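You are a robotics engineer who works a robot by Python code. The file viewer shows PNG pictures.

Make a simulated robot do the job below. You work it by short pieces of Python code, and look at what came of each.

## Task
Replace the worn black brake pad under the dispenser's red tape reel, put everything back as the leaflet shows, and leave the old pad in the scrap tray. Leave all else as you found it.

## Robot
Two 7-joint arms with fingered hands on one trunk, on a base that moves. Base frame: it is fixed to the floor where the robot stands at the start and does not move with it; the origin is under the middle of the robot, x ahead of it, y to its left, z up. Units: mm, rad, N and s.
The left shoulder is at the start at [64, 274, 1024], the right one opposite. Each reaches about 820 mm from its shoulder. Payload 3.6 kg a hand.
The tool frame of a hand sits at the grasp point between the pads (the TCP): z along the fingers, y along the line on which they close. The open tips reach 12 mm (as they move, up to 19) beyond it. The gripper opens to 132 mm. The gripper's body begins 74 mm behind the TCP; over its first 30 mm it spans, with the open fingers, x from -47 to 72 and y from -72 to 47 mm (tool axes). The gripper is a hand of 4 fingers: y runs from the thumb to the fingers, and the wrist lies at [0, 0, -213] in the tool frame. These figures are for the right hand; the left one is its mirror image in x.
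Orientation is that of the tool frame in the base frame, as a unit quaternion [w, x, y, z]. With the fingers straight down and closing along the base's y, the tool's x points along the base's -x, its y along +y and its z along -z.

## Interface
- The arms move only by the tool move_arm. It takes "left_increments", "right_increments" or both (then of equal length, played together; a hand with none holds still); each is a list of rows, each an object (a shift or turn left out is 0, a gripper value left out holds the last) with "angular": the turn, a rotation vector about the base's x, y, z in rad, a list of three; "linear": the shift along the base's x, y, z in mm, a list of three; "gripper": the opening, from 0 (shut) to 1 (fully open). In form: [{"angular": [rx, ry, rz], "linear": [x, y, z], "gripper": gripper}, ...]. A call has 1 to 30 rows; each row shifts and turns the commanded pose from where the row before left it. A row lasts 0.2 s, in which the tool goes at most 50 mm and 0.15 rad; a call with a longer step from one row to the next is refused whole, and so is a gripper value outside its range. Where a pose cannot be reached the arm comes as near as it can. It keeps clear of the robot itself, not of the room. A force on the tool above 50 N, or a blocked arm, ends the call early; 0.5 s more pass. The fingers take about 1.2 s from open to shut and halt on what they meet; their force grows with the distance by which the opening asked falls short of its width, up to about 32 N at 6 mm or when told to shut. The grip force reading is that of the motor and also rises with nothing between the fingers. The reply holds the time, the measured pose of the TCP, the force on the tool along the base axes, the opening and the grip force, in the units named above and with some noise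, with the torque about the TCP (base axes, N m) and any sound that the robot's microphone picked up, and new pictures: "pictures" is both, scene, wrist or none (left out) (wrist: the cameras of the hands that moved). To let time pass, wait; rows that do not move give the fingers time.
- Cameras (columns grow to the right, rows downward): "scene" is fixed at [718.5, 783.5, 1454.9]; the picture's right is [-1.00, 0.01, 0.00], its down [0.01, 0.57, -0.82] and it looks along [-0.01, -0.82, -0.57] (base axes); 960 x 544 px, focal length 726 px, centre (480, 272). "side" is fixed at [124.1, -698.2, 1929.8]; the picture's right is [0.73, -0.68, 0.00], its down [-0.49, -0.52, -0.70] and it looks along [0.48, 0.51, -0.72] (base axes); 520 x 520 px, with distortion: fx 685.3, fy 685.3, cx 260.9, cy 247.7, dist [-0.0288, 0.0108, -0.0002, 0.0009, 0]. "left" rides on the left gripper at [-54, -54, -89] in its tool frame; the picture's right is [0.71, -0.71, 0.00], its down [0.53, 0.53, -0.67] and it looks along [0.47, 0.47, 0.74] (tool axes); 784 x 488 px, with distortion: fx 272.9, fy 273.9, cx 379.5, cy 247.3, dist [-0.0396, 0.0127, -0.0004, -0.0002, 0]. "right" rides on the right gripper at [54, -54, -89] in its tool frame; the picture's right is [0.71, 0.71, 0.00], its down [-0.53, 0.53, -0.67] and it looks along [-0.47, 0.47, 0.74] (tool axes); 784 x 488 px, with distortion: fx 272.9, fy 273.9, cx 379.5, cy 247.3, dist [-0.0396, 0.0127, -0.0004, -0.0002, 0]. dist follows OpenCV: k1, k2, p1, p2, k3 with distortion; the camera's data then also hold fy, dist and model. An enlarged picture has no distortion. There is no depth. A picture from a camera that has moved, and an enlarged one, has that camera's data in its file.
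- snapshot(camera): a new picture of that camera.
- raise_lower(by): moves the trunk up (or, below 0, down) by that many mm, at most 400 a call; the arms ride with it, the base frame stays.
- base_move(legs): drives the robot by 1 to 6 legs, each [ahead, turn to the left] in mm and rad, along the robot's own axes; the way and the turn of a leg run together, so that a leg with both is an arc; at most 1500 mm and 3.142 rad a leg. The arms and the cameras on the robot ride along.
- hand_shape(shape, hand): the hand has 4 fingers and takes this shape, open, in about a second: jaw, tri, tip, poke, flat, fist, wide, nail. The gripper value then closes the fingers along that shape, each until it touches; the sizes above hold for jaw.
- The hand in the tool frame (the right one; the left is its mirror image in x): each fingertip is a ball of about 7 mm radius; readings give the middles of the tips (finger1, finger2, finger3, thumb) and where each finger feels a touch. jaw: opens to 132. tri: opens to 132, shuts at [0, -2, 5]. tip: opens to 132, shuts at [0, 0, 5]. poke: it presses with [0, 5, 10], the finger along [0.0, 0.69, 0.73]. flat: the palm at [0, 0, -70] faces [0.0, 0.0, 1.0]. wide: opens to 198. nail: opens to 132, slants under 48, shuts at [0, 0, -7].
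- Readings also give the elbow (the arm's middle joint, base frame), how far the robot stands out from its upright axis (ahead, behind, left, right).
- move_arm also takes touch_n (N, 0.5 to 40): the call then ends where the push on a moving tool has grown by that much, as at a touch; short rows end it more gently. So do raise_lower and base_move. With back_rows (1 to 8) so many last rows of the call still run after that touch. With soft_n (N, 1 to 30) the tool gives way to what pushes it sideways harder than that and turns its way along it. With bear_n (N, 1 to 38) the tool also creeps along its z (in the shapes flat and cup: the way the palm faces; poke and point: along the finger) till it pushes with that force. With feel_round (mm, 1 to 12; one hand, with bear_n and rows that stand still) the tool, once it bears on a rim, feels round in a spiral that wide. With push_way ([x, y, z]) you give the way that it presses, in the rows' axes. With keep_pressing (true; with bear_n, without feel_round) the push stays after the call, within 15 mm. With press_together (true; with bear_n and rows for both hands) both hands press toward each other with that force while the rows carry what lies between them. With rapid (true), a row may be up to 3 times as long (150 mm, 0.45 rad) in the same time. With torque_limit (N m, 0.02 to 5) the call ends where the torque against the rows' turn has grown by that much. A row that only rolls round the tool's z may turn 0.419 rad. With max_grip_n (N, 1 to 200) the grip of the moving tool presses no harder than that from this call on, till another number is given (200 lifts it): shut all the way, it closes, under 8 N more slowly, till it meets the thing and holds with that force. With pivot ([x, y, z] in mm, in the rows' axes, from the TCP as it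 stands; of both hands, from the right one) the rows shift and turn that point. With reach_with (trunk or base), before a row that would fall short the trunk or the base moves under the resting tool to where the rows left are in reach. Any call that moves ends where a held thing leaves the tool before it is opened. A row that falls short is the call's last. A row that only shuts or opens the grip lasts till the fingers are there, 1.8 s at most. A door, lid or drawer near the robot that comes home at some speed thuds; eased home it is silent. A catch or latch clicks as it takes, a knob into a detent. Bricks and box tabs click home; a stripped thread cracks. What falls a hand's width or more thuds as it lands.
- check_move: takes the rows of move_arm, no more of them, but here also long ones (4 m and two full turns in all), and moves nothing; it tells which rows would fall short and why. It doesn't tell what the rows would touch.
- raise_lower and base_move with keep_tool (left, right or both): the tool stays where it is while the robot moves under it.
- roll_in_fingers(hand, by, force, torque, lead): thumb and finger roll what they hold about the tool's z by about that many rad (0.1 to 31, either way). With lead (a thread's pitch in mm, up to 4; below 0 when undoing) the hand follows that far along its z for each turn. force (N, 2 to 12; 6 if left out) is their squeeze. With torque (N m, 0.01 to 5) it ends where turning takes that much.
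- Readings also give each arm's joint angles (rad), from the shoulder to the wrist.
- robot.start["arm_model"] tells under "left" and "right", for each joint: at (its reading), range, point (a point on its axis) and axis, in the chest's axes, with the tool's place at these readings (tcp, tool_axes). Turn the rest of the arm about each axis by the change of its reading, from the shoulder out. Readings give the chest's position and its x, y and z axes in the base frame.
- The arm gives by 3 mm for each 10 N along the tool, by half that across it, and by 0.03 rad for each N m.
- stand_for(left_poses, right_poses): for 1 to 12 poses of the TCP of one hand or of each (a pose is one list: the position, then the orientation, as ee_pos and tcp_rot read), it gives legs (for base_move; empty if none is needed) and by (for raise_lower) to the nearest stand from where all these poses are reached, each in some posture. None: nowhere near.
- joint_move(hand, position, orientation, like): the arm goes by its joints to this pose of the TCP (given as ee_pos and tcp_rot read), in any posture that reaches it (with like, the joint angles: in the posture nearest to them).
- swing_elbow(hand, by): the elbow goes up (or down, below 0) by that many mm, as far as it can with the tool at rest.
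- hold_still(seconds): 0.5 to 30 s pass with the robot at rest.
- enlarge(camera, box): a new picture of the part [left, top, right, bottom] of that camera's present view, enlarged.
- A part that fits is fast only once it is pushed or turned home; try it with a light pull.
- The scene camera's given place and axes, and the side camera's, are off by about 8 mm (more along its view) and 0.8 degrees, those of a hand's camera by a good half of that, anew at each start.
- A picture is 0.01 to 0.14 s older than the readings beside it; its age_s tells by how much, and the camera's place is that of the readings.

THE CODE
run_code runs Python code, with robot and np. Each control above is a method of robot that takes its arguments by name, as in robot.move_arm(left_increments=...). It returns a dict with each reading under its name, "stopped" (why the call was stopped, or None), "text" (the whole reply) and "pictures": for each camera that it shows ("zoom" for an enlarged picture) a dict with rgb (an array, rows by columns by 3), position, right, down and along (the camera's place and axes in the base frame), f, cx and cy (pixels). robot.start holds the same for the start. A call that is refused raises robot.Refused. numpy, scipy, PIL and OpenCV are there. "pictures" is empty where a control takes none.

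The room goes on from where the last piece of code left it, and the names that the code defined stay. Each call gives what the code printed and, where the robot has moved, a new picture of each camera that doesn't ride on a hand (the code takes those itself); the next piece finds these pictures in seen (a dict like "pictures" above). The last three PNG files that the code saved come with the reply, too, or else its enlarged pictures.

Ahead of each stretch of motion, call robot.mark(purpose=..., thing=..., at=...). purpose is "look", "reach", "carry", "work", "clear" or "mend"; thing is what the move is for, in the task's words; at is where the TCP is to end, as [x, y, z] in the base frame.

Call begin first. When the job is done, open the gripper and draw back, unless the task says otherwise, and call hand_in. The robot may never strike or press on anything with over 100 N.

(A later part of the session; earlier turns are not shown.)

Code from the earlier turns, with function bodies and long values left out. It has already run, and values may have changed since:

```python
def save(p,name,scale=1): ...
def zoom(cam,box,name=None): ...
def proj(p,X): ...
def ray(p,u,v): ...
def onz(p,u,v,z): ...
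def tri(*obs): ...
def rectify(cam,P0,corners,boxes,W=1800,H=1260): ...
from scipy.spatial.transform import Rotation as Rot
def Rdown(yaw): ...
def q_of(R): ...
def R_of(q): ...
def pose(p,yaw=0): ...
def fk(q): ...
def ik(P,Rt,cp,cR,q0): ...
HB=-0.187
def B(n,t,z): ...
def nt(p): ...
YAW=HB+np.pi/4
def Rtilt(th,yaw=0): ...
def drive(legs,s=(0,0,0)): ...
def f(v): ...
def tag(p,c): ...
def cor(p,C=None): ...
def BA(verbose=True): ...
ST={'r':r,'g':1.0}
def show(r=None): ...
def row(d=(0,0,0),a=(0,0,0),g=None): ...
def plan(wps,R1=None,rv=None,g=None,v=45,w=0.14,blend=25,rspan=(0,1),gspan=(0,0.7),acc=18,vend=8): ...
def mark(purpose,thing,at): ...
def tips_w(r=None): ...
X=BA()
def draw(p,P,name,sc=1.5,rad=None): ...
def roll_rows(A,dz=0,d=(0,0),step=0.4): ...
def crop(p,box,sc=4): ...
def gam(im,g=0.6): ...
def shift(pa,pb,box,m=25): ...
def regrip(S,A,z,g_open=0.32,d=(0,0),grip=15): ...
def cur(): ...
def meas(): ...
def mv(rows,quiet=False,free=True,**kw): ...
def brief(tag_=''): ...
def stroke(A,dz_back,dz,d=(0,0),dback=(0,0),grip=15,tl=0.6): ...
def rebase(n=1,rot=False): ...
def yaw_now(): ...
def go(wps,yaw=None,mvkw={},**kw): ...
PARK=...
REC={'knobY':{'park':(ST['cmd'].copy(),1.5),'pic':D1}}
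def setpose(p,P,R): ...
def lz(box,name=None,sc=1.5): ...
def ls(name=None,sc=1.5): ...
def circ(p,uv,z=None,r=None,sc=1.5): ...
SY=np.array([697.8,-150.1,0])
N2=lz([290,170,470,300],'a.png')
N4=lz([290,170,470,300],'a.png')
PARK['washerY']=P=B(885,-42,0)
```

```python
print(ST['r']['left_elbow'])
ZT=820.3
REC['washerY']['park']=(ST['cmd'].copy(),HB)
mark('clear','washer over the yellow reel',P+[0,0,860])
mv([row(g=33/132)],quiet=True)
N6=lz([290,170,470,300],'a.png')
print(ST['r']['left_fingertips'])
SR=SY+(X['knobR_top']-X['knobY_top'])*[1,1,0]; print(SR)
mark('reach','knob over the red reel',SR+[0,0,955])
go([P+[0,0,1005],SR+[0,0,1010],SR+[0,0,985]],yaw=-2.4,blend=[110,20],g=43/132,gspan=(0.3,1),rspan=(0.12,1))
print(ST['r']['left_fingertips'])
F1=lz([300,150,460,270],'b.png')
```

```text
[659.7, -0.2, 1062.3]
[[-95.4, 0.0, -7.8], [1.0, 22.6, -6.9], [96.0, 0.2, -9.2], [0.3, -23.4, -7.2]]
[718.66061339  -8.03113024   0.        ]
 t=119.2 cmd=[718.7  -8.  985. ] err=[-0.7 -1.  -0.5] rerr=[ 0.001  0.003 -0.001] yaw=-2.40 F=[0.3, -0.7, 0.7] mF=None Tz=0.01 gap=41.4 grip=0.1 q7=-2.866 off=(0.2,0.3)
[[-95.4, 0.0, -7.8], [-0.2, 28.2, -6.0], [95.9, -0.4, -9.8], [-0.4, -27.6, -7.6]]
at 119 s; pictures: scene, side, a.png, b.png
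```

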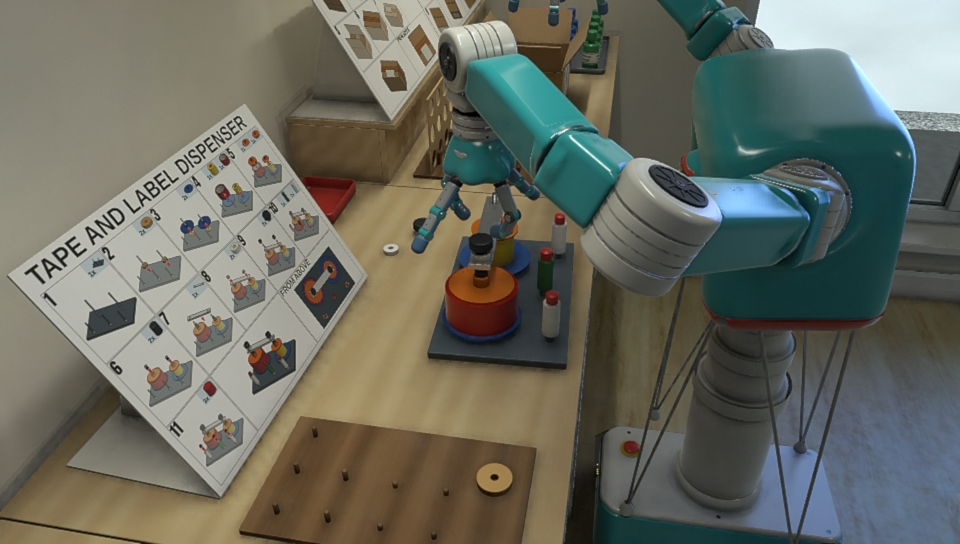

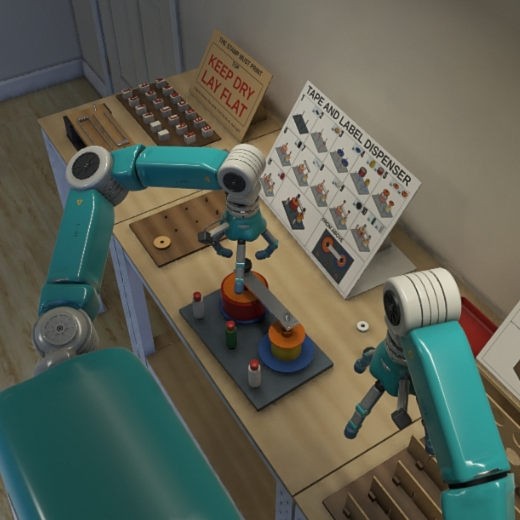

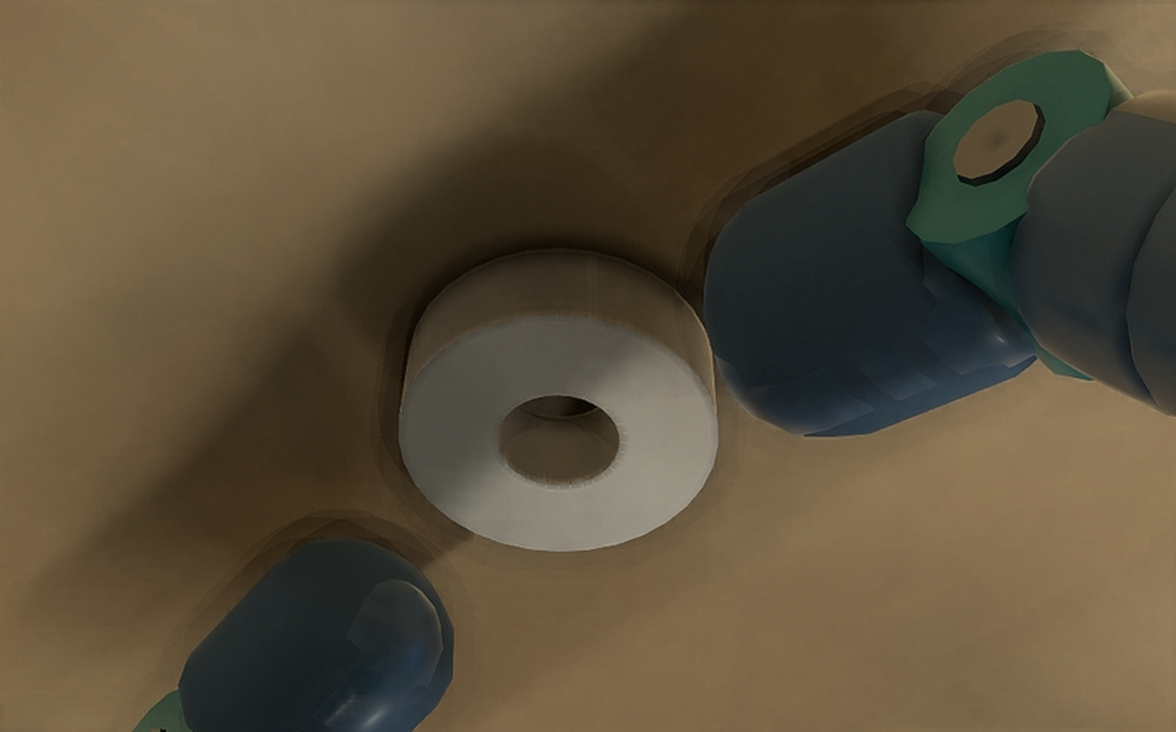

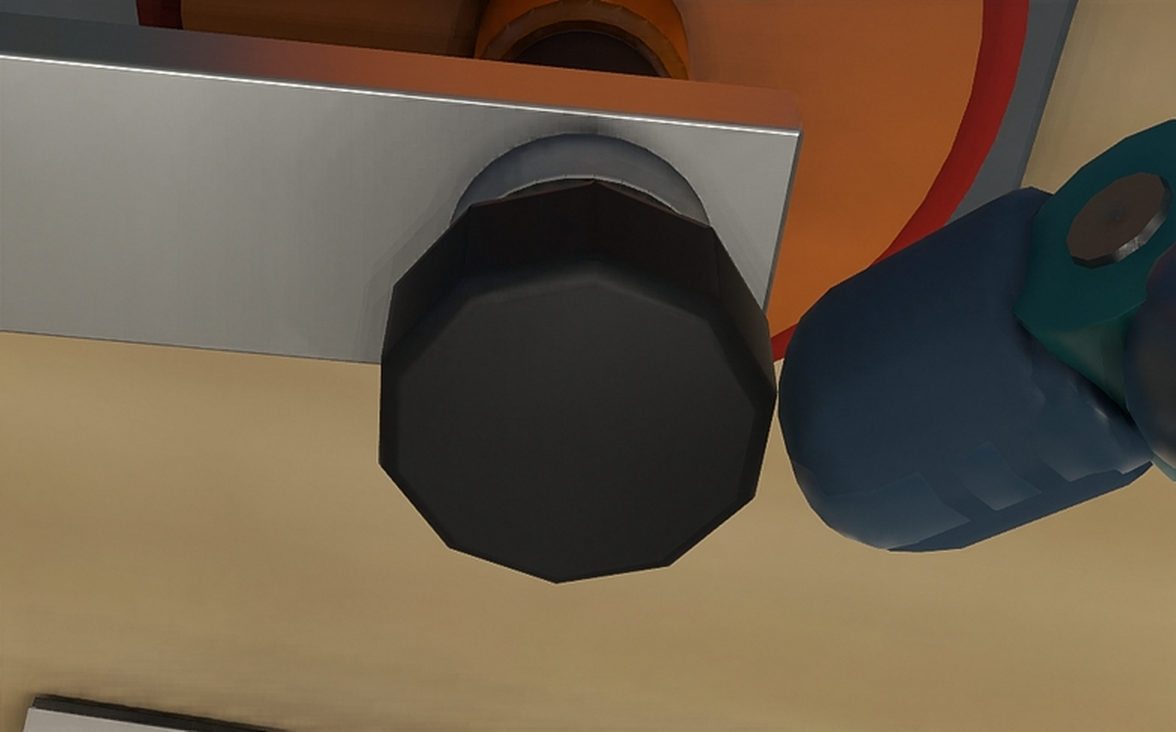

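```python
wy=circ(N6,[(399,430),(420,372),(480,328),(558,314),(640,328),(700,372),(718,432),(690,505),(625,542),(560,551),(490,540),(425,497)],r=12); print('washerY parked',wy); REC['washerY']['xy']=wy[0]
c=circ(F1,[(380,463),(449,548),(557,583),(669,566),(755,497),(776,395),(381,365)],r=16); print(c)
c=circ(F1,[(380,463),(449,548),(557,583),(669,566),(755,497),(776,395),(381,365)],z=966.3); print(c)
SR[:2]=(SR[:2]+c[0][:2])/2; print(SR)
go([SR+[0,0,956]],mvkw=dict(quiet=True))
mv([row(g=0.0),row(),row()],max_grip_n=20)
print(ST['r']['left_fingertips'],ST['r'].get('left_touch'))
F2=lz([300,190,460,310],'a.png')
mark('work','knob over the red reel',SR+[0,0,958])
mv([row([0,0,0.05],[0,0,0.08]),row([0,0,0.05],[0,0,0.14])],torque_limit=0.8); ST['yaw']+=0.22
F3=lz([300,190,460,310],'b.png')
```

```text
washerY parked (array([ 862.98, -206.09,  831.62,   12.  ]), 0.21)
(array([718.98,  -7.99, 968.04,  16.  ]), 0.07)
(array([720.27,  -8.07, 966.3 ,  16.26]), 0.07)
[719.46530669  -8.05056512   0.        ]
 t=122.1 cmd=[719.5  -8.1 956. ] err=[-0.4  0.1 -0.6] rerr=[ 0.003 -0.001  0.001] yaw=-2.40 F=[0.3, 1.3, 0.2] mF=[0.21, 0.18, 0.34] Tz=-0.03 gap=25.0 grip=19.4 q7=-2.857 off=(1.9,-1.4)
[[-79.5, -0.6, 2.4], [0.3, 18.1, -6.8], [83.2, 0.5, -0.1], [-0.2, -20.9, -7.8]] [None, [0.4, 13.9, -1.5], None, [-1.7, -16.8, -2.8]]
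 t=123.0 cmd=[719.5  -8.1 956.1] err=[ 0.6 -1.4 -0.8] rerr=[ 0.003 -0.001 -0.006] yaw=-2.18 F=[0.0, 0.6, 0.8] mF=None Tz=-0.21 gap=24.8 grip=20.2 q7=-2.648 off=(1.3,-1.4)
at 123 s; pictures: scene, side, a.png, b.png
```

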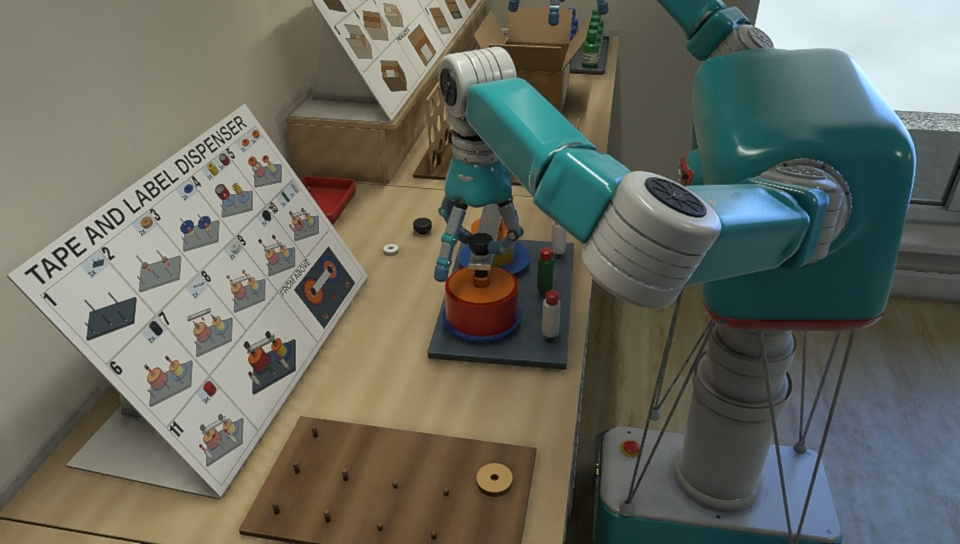

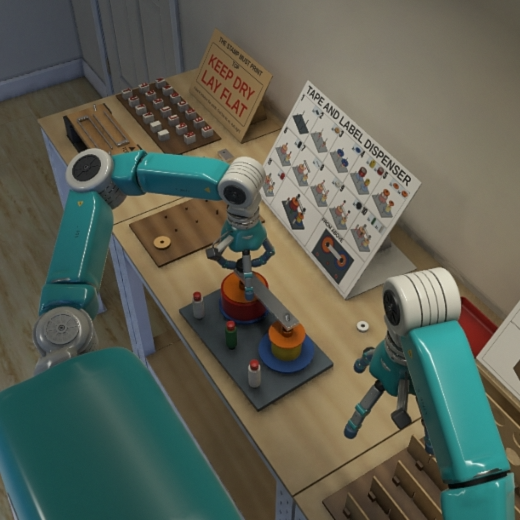

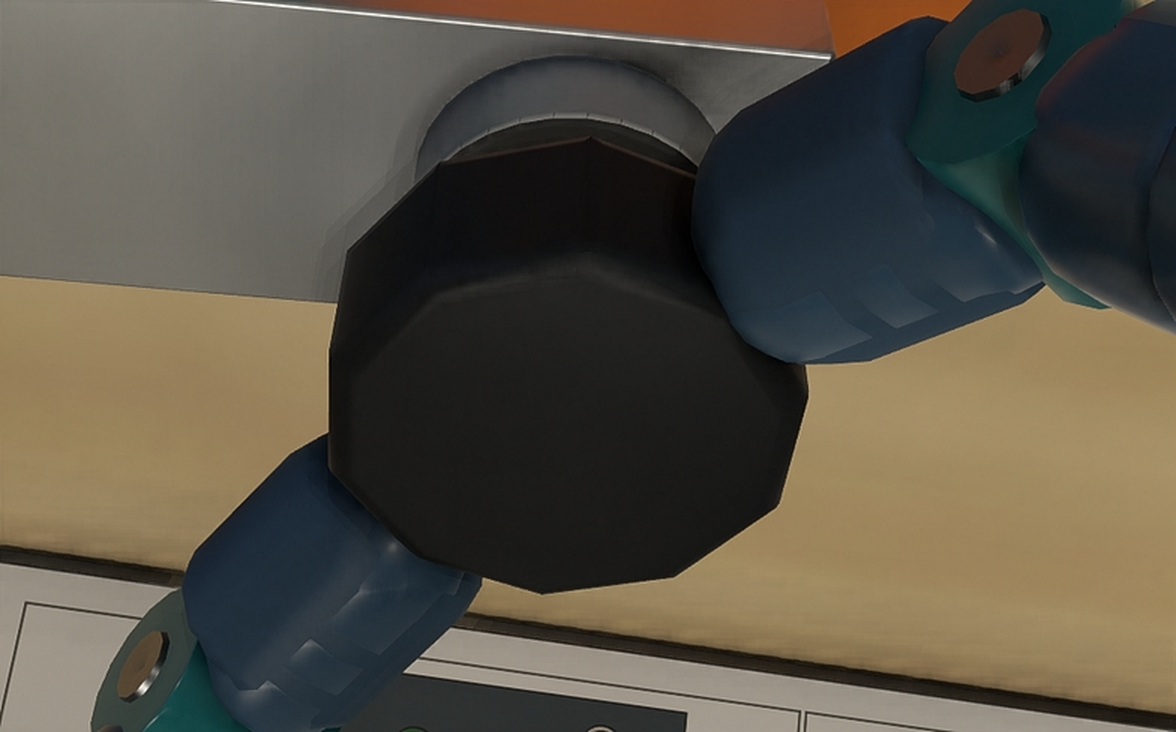

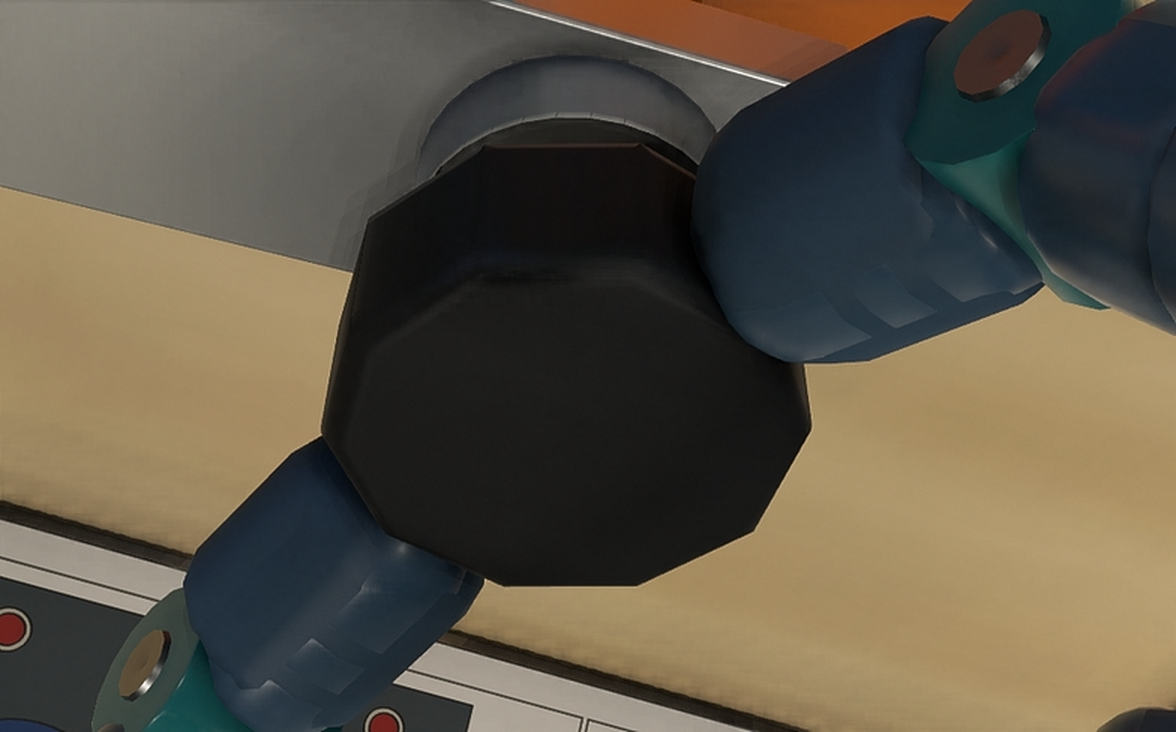

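```python
ZT=822.0
mv([row(g=0.0),row([0,0,0.05],[0,0,0.1]),row([0,0,0.05],[0,0,0.2]),row([0,0,0.05],[0,0,0.2])],torque_limit=0.8,max_grip_n=200); ST['yaw']+=0.5
print(ST['r']['left_fingertips'],ST['r'].get('left_touch'))
F4=lz([300,190,460,310],'b.png')
```

```text
t=124.3 cmd=[719.5  -8.1 956.2] err=[-0.3  1.6  0.4] rerr=[0.003 0.003 0.002] yaw=-1.68 F=[-2.3, 2.6, 0.2] mF=None Tz=-0.13 gap=22.4 grip=31.7 q7=-2.15 off=(0.2,-1.0)
[[-75.0, 0.3, 3.9], [-0.1, 18.1, -5.9], [75.4, 0.6, 4.2], [0.3, -20.1, -6.2]] [None, [-1.4, 14.9, -1.3], None, [-0.3, -17.2, -1.6]]
at 124 s; pictures: scene, side, b.png
```

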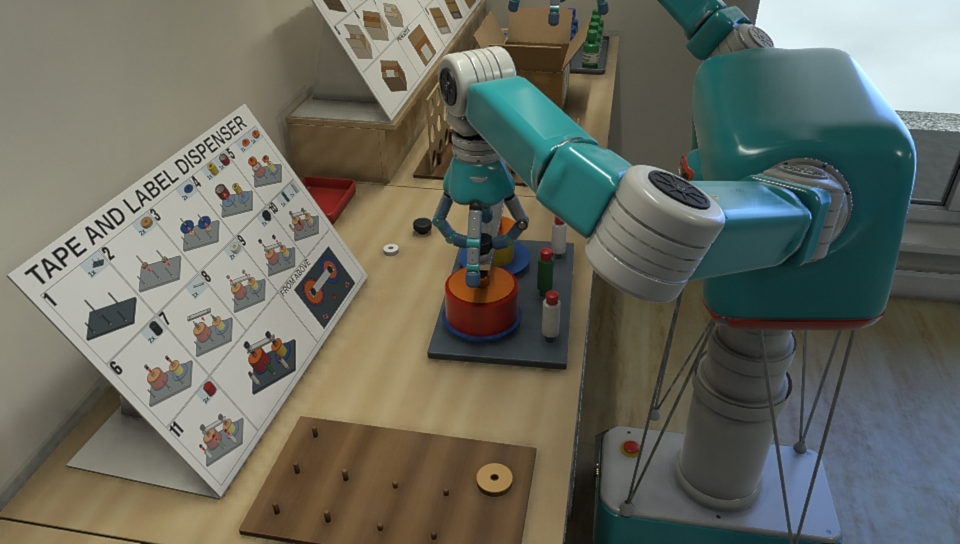

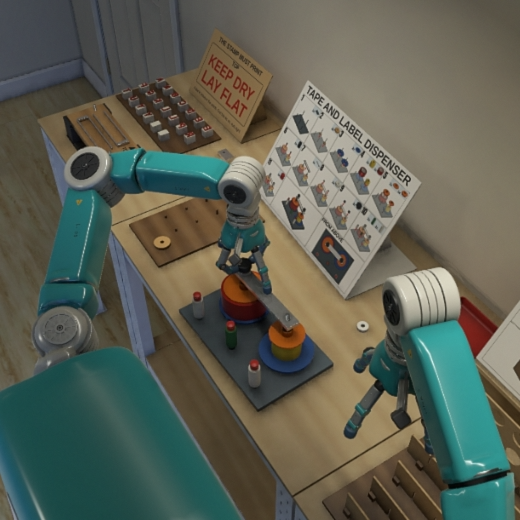

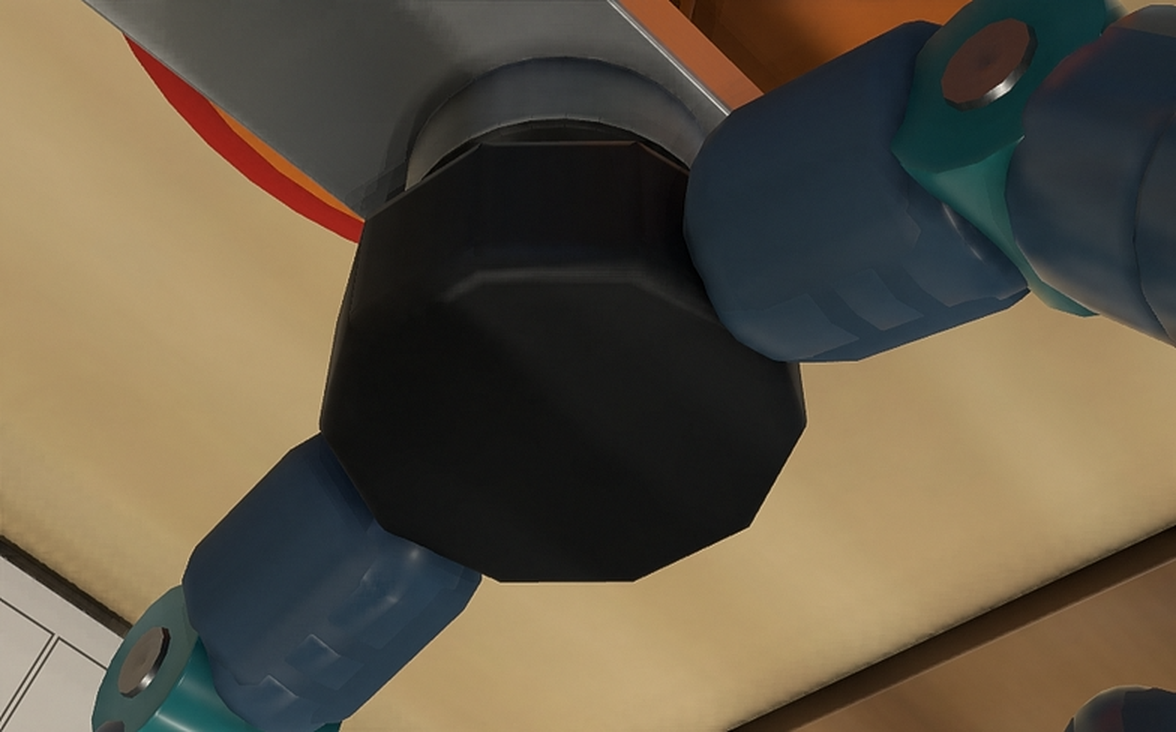

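```python
A=2.954-ST['yaw']
rows=roll_rows(A,0.9,(-0.4,0.5))
try:
    mv(rows+[row(),row()],torque_limit=0.6,pivot=[-0.8,0.3,0]); ST['yaw']+=A
    pv=np.array([-0.8,0.3,0]); ST['cmd']+=pv-Rot.from_rotvec([0,0,A]).apply(pv); print(ST['cmd'])
except robot.Refused as e: print('refused',e)
F5=lz([300,190,460,310],'b.png')
SR1=tag(zoom('scene',[400,200,560,290],'a.png'),'scene')
```

```text
t=127.4 cmd=[719.1  -7.6 957.2] err=[-0.4 -1.9  0.7] rerr=[-0.002  0.     0.003] yaw=2.95 F=[0.7, 0.6, 0.6] mF=[0.9, -0.2, -0.03] Tz=-0.02 gap=21.7 grip=32.4 q7=2.414 off=(0.2,-0.4)
[717.90358097  -8.02461583 957.15      ]
at 127 s; pictures: scene, side, b.png, a.png
```

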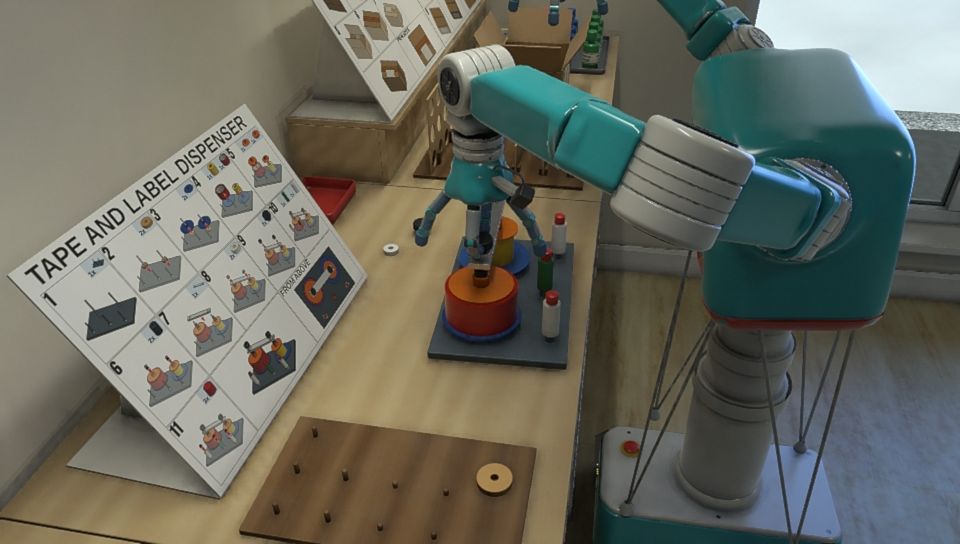

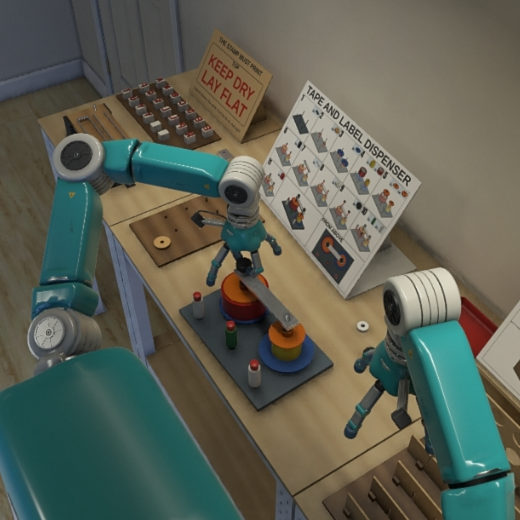

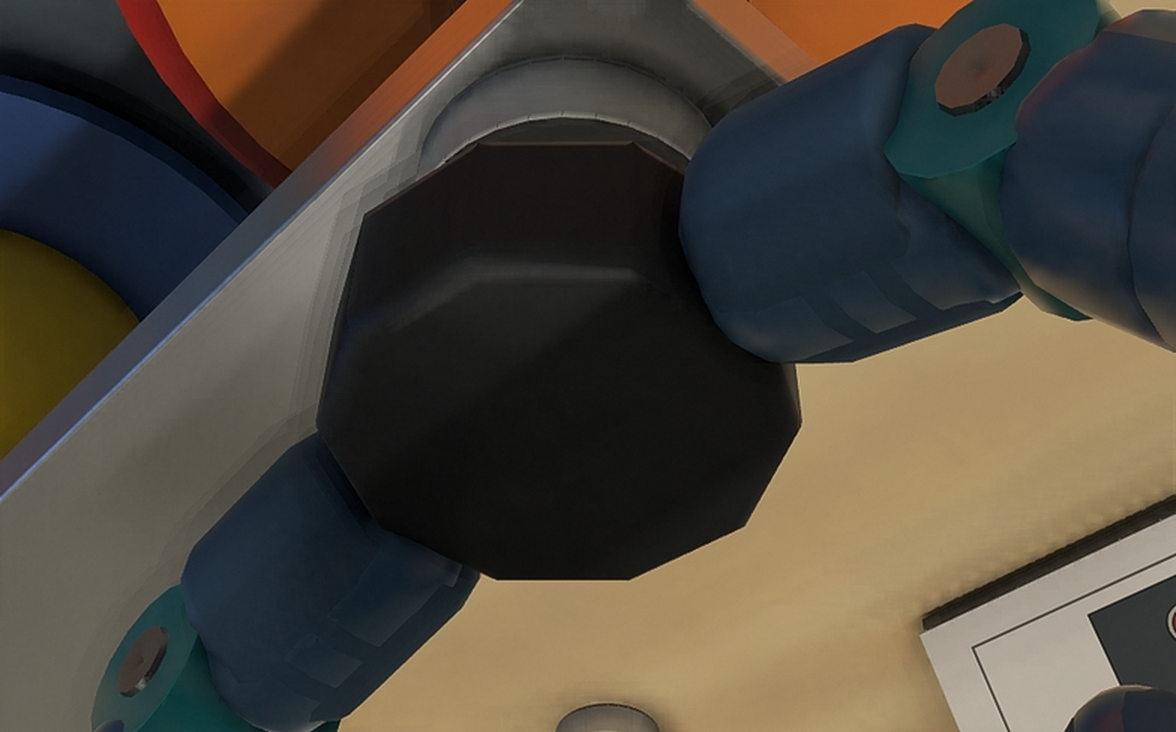

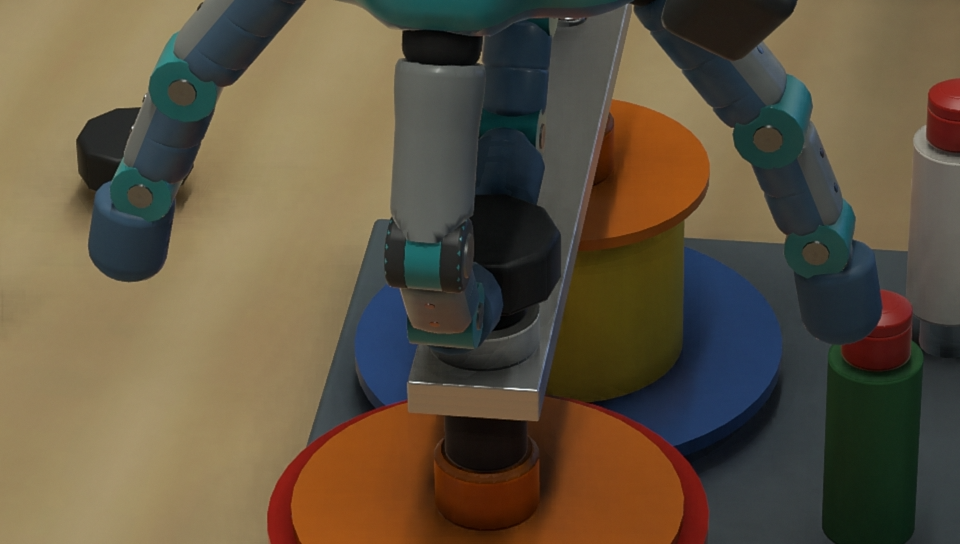

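```python
def rollf(**kw):
    r=robot.roll_in_fingers(hand='left',**kw); ST['r']=r; brief()
    std=('clock','left_ee','left_tcp','left_force:','left_torque:','left_finger_gap','left_grip_force','left_shape','left_joint','left_elbow','right_','trunk travel','robot x','stands out','chest')
    print('\n'.join(l for l in r['text'].split('\n') if not l.startswith(std))); return r
r=rollf(by=-6.3,lead=-1.25,force=5)
F6=lz([300,190,460,310],'b.png')
SR2=tag(zoom('scene',[400,200,560,290],'a.png'),'scene')
```

```text
t=159.7 cmd=[717.9  -8.  957.2] err=[-0.7  0.1  1.5] rerr=[-0.001  0.006  0.007] yaw=2.95 F=[0.5, -0.6, 0.6] mF=[0.0, -0.09, 0.22] Tz=-0.01 gap=34.2 grip=0.0 q7=2.499 off=(0.6,0.5)
left_mean force: [0.0, -0.09, 0.22]
left_fingertips: [[-91.8, -0.3, -6.0], [0.1, 24.5, -7.5], [93.1, 0.1, -6.7], [-0.1, -23.5, -7.0]]
fingers rolled: -6.301
strokes: 3
at 160 s; pictures: scene, side, b.png, a.png
```

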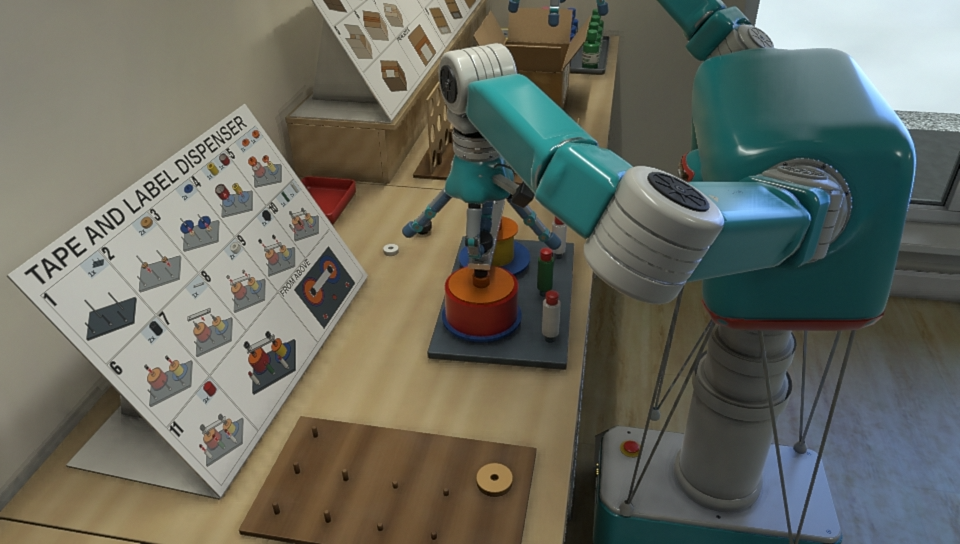

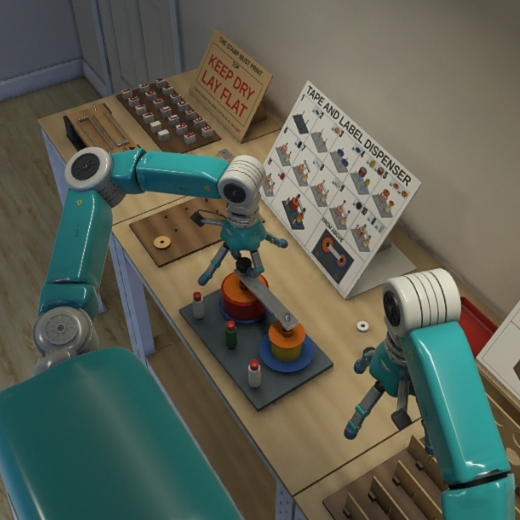

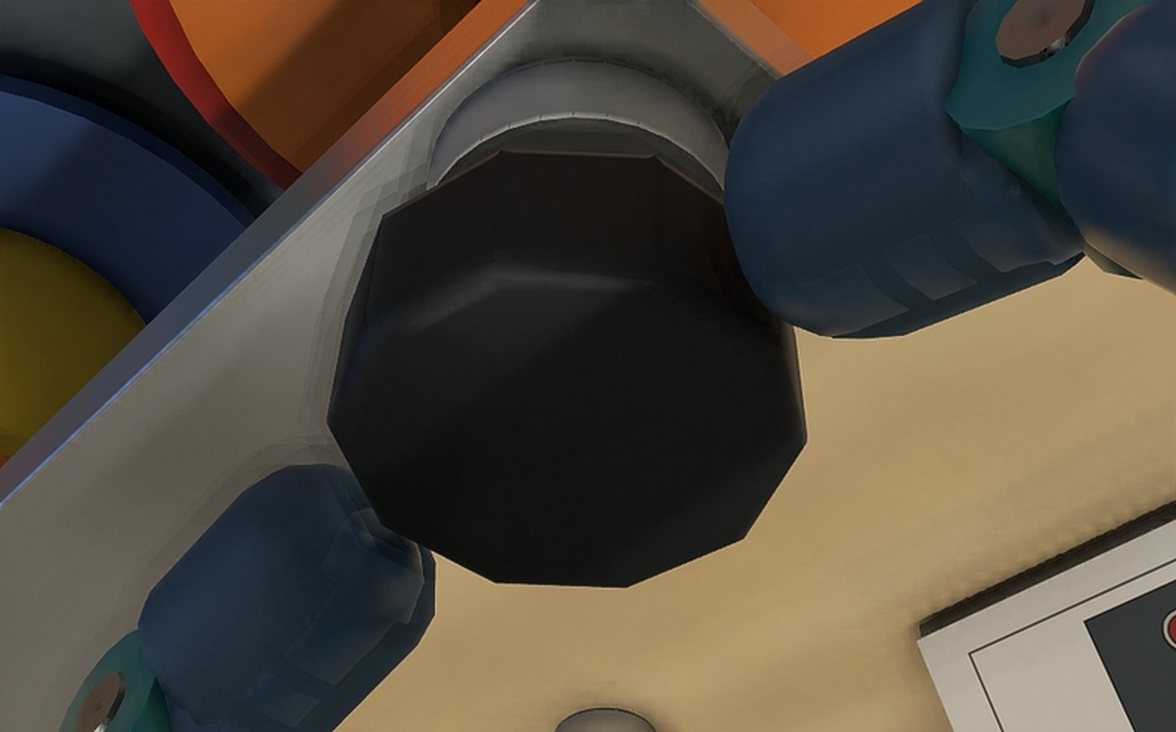

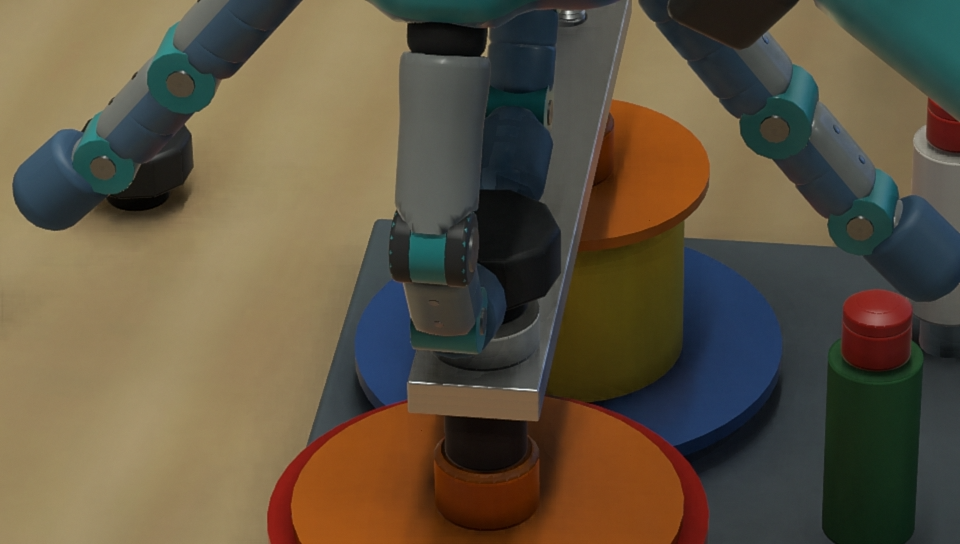

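```python
ST['cmd'][2]+=1.25; ST['g']=0.27
def stroke(A,dz_back,dz,d=(0,0),dback=(0,0),grip=15,tl=0.6,gopen=0.32):
    mv([row(g=gopen)],quiet=True)
    mv(roll_rows(-A,dz_back,dback),quiet=True); brief('back')
    mv([row(g=0.0)],quiet=True,max_grip_n=grip); brief('shut')
    mv(roll_rows(A,dz,d)+[row(),row()],quiet=True,torque_limit=tl); brief('turned')
turns=1.82
for i in range(3):
    stroke(5.4,0,1.1 if i<2 else 2.6,dback=(0.3,0.3) if i==0 else (0,0),grip=12); turns+=5.4/2/np.pi
    if ST['r']['stopped']: break
print(turns)
F7=lz([300,190,460,310],'b.png')
SR3=tag(zoom('scene',[400,200,560,290],'a.png'),'scene')
```

```text
back t=164.0 cmd=[718.2  -7.7 958.4] err=[ 0.1 -1.4 -0.7] rerr=[-0.002  0.006  0.013] yaw=-2.45 F=[0.7, 0.4, -0.4] mF=None Tz=-0.01 gap=40.8 grip=0.1 q7=-2.854 off=(0.6,-0.3)
shut t=165.5 cmd=[718.2  -7.7 958.4] err=[-0.2 -1.6 -0.4] rerr=[-0.     0.006  0.016] yaw=-2.45 F=[1.1, 0.1, -0.1] mF=[0.22, -0.09, 0.08] Tz=0.04 gap=26.3 grip=12.2 q7=-2.848 off=(0.3,0.3)
turned t=169.0 cmd=[718.2  -7.7 959.5] err=[-1.4 -0.3  0.6] rerr=[0.001 0.006 0.011] yaw=2.95 F=[-2.5, 0.3, -0.6] mF=[-2.35, -0.16, -0.72] Tz=-0.03 gap=25.8 grip=12.0 q7=2.464 off=(-1.5,0.3)
back t=174.0 cmd=[718.2  -7.7 959.5] err=[-0.7  0.   0.7] rerr=[-0.005  0.002  0.013] yaw=-2.45 F=[-0.8, 0.2, -0.2] mF=None Tz=-0.03 gap=40.5 grip=0.0 q7=-2.85 off=(1.5,-0.0)
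shut t=175.5 cmd=[718.2  -7.7 959.5] err=[-0.  -1.7  1.2] rerr=[-0.003  0.003  0.013] yaw=-2.45 F=[0.1, -1.6, -0.4] mF=[0.05, -0.24, 0.13] Tz=0.03 gap=26.4 grip=12.3 q7=-2.847 off=(1.1,-0.8)
turned t=179.1 cmd=[718.2  -7.7 960.6] err=[-1.1 -0.5  0.9] rerr=[-0.001  0.008  0.017] yaw=2.95 F=[-2.6, 0.3, -0.2] mF=[-2.33, 0.41, 0.35] Tz=-0.04 gap=26.4 grip=12.2 q7=2.471 off=(0.2,-0.6)
back t=184.1 cmd=[718.2  -7.7 960.6] err=[-1.  -0.9 -0.6] rerr=[-0.005  0.007  0.009] yaw=-2.45 F=[-1.0, -0.5, 0.7] mF=None Tz=0.03 gap=41.2 grip=0.0 q7=-2.857 off=(-0.6,0.0)
shut t=185.6 cmd=[718.2  -7.7 960.6] err=[-0.8 -1.  -0.8] rerr=[-0.003  0.008  0.011] yaw=-2.45 F=[-0.4, -1.5, -0.2] mF=[0.11, -0.58, 0.1] Tz=0.02 gap=25.4 grip=11.7 q7=-2.854 off=(0.0,-0.8)
turned t=189.1 cmd=[718.2  -7.7 963.2] err=[-1.5 -0.6 -1.1] rerr=[-0.003  0.008  0.017] yaw=2.95 F=[-2.6, 0.7, -2.7] mF=[-2.94, -0.22, -3.6] Tz=-0.03 gap=24.9 grip=12.2 q7=2.466 off=(0.2,-0.7)
4.398310078088705
at 189 s; pictures: scene, side, b.png, a.png
```

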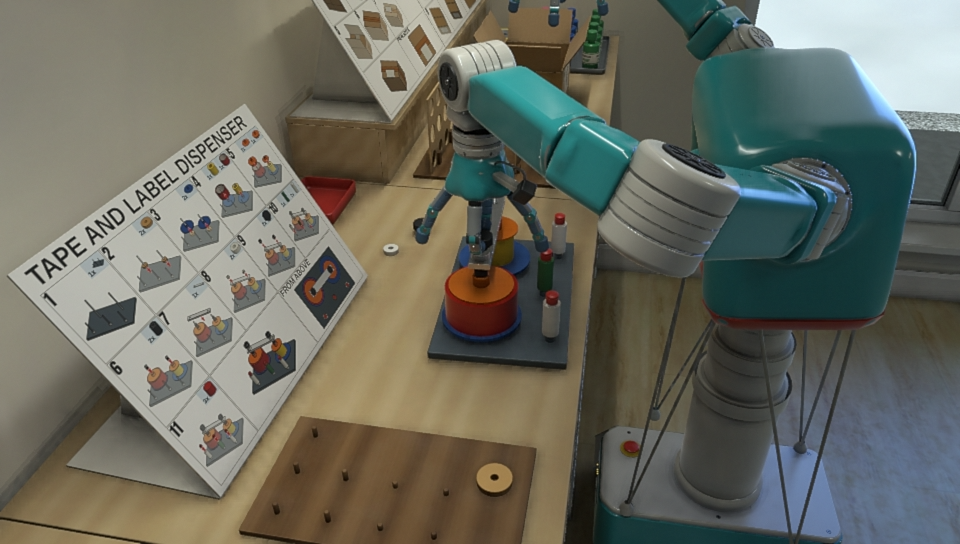

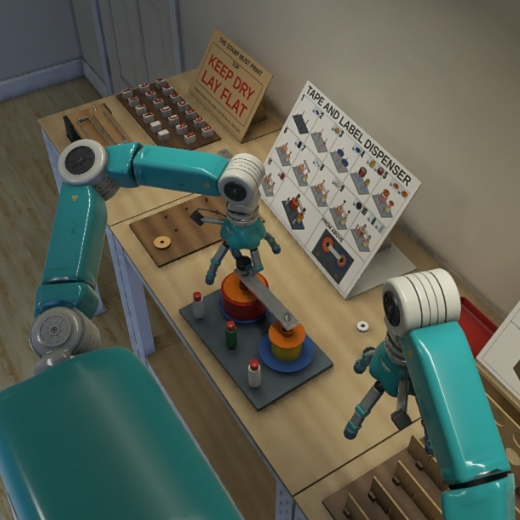

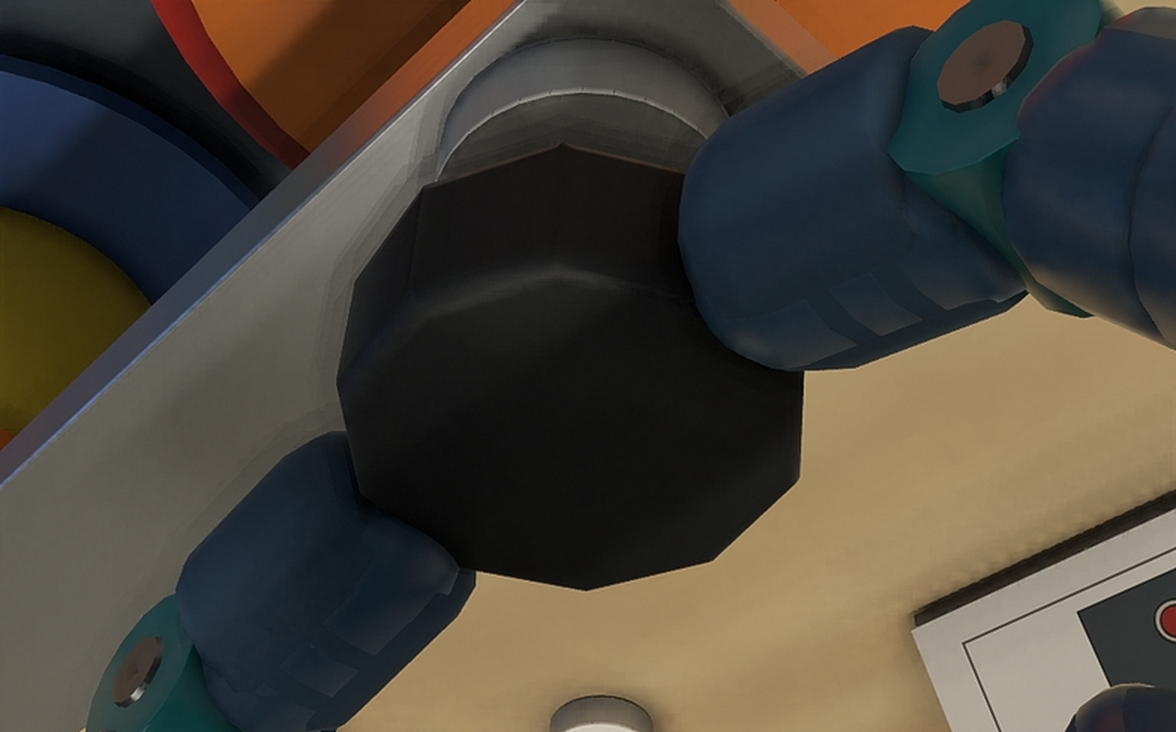

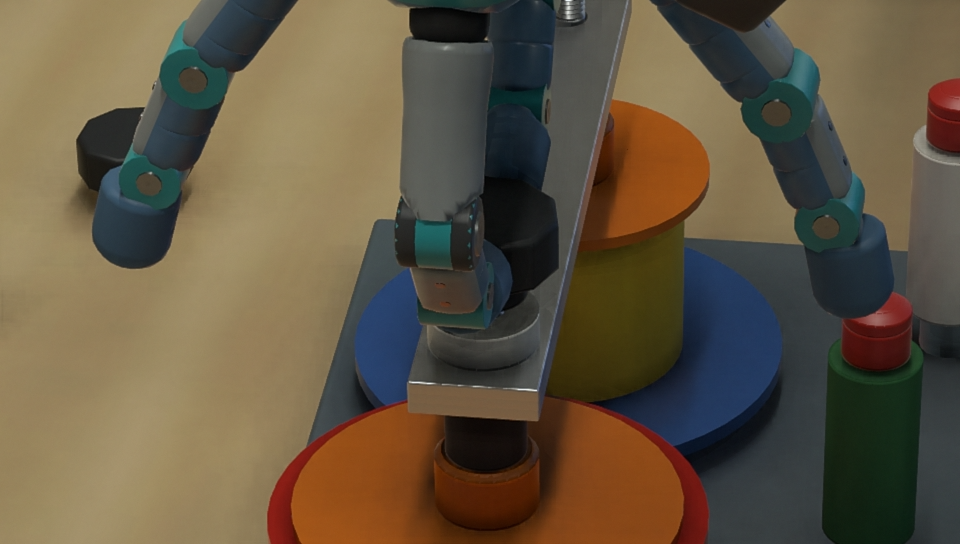

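```python
er=np.mean([l[3] for l in ST['log'][-9:]],0); print(er); ST['R']=Rot.from_rotvec(er)*ST['R']; ST['yaw']+=er[2]; ST['log']=[]
for i in range(3):
    stroke(5.4,-0.6,2.6,d=(-0.5,0),dback=(0.5,0),grip=12); ST['cmd'][2]-=0.9; turns+=5.4/2/np.pi
    if ST['r']['stopped'] or ST['r']['left_mean force'][2]>-1.1: break
print(turns)
F7=lz([300,190,460,310],'b.png')
SR3=tag(zoom('scene',[400,200,560,290],'a.png'),'scene')
```

```text
[-0.00247612  0.00629143  0.01295188]
back t=194.7 cmd=[718.7  -7.7 962.6] err=[-1.7 -2.2  0.7] rerr=[ 0.003  0.001 -0.002] yaw=-2.43 F=[-0.5, -0.1, 0.3] mF=None Tz=-0.04 gap=41.2 grip=0.1 q7=-2.848 off=(2.9,-0.8)
shut t=196.2 cmd=[718.7  -7.7 962.6] err=[-1.7 -2.3  1. ] rerr=[0.003 0.001 0.002] yaw=-2.43 F=[0.7, -0.5, -0.3] mF=[-0.03, -0.19, 0.29] Tz=-0.04 gap=26.4 grip=11.9 q7=-2.845 off=(0.3,-0.4)
turned t=199.8 cmd=[718.2  -7.7 965.2] err=[-1.4 -1.5  1.5] rerr=[0.003 0.002 0.002] yaw=2.97 F=[-2.7, -0.4, -2.1] mF=[-2.74, -0.06, -2.45] Tz=0.0 gap=24.5 grip=12.1 q7=2.463 off=(-0.2,-0.2)
back t=205.4 cmd=[718.7  -7.7 963.7] err=[-1.1 -0.3  3.6] rerr=[ 0.004  0.004 -0.004] yaw=-2.43 F=[0.0, -1.0, -1.0] mF=None Tz=0.01 gap=41.2 grip=0.0 q7=-2.857 off=(2.2,-0.3)
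shut t=206.9 cmd=[718.7  -7.7 963.7] err=[-1.  -0.5  3.8] rerr=[ 0.002  0.003 -0.002] yaw=-2.43 F=[0.6, -1.1, 1.2] mF=[0.32, -0.34, 0.06] Tz=-0.02 gap=26.2 grip=12.2 q7=-2.852 off=(1.1,1.0)
turned t=210.4 cmd=[718.2  -7.7 966.3] err=[-1.4 -2.2  2.7] rerr=[-0.001  0.004  0.   ] yaw=2.97 F=[0.6, 0.3, -0.8] mF=[0.21, 0.58, -0.43] Tz=0.01 gap=25.5 grip=11.8 q7=2.464 off=(-0.1,-1.4)
6.117183463481175
at 210 s; pictures: scene, side, b.png, a.png
```

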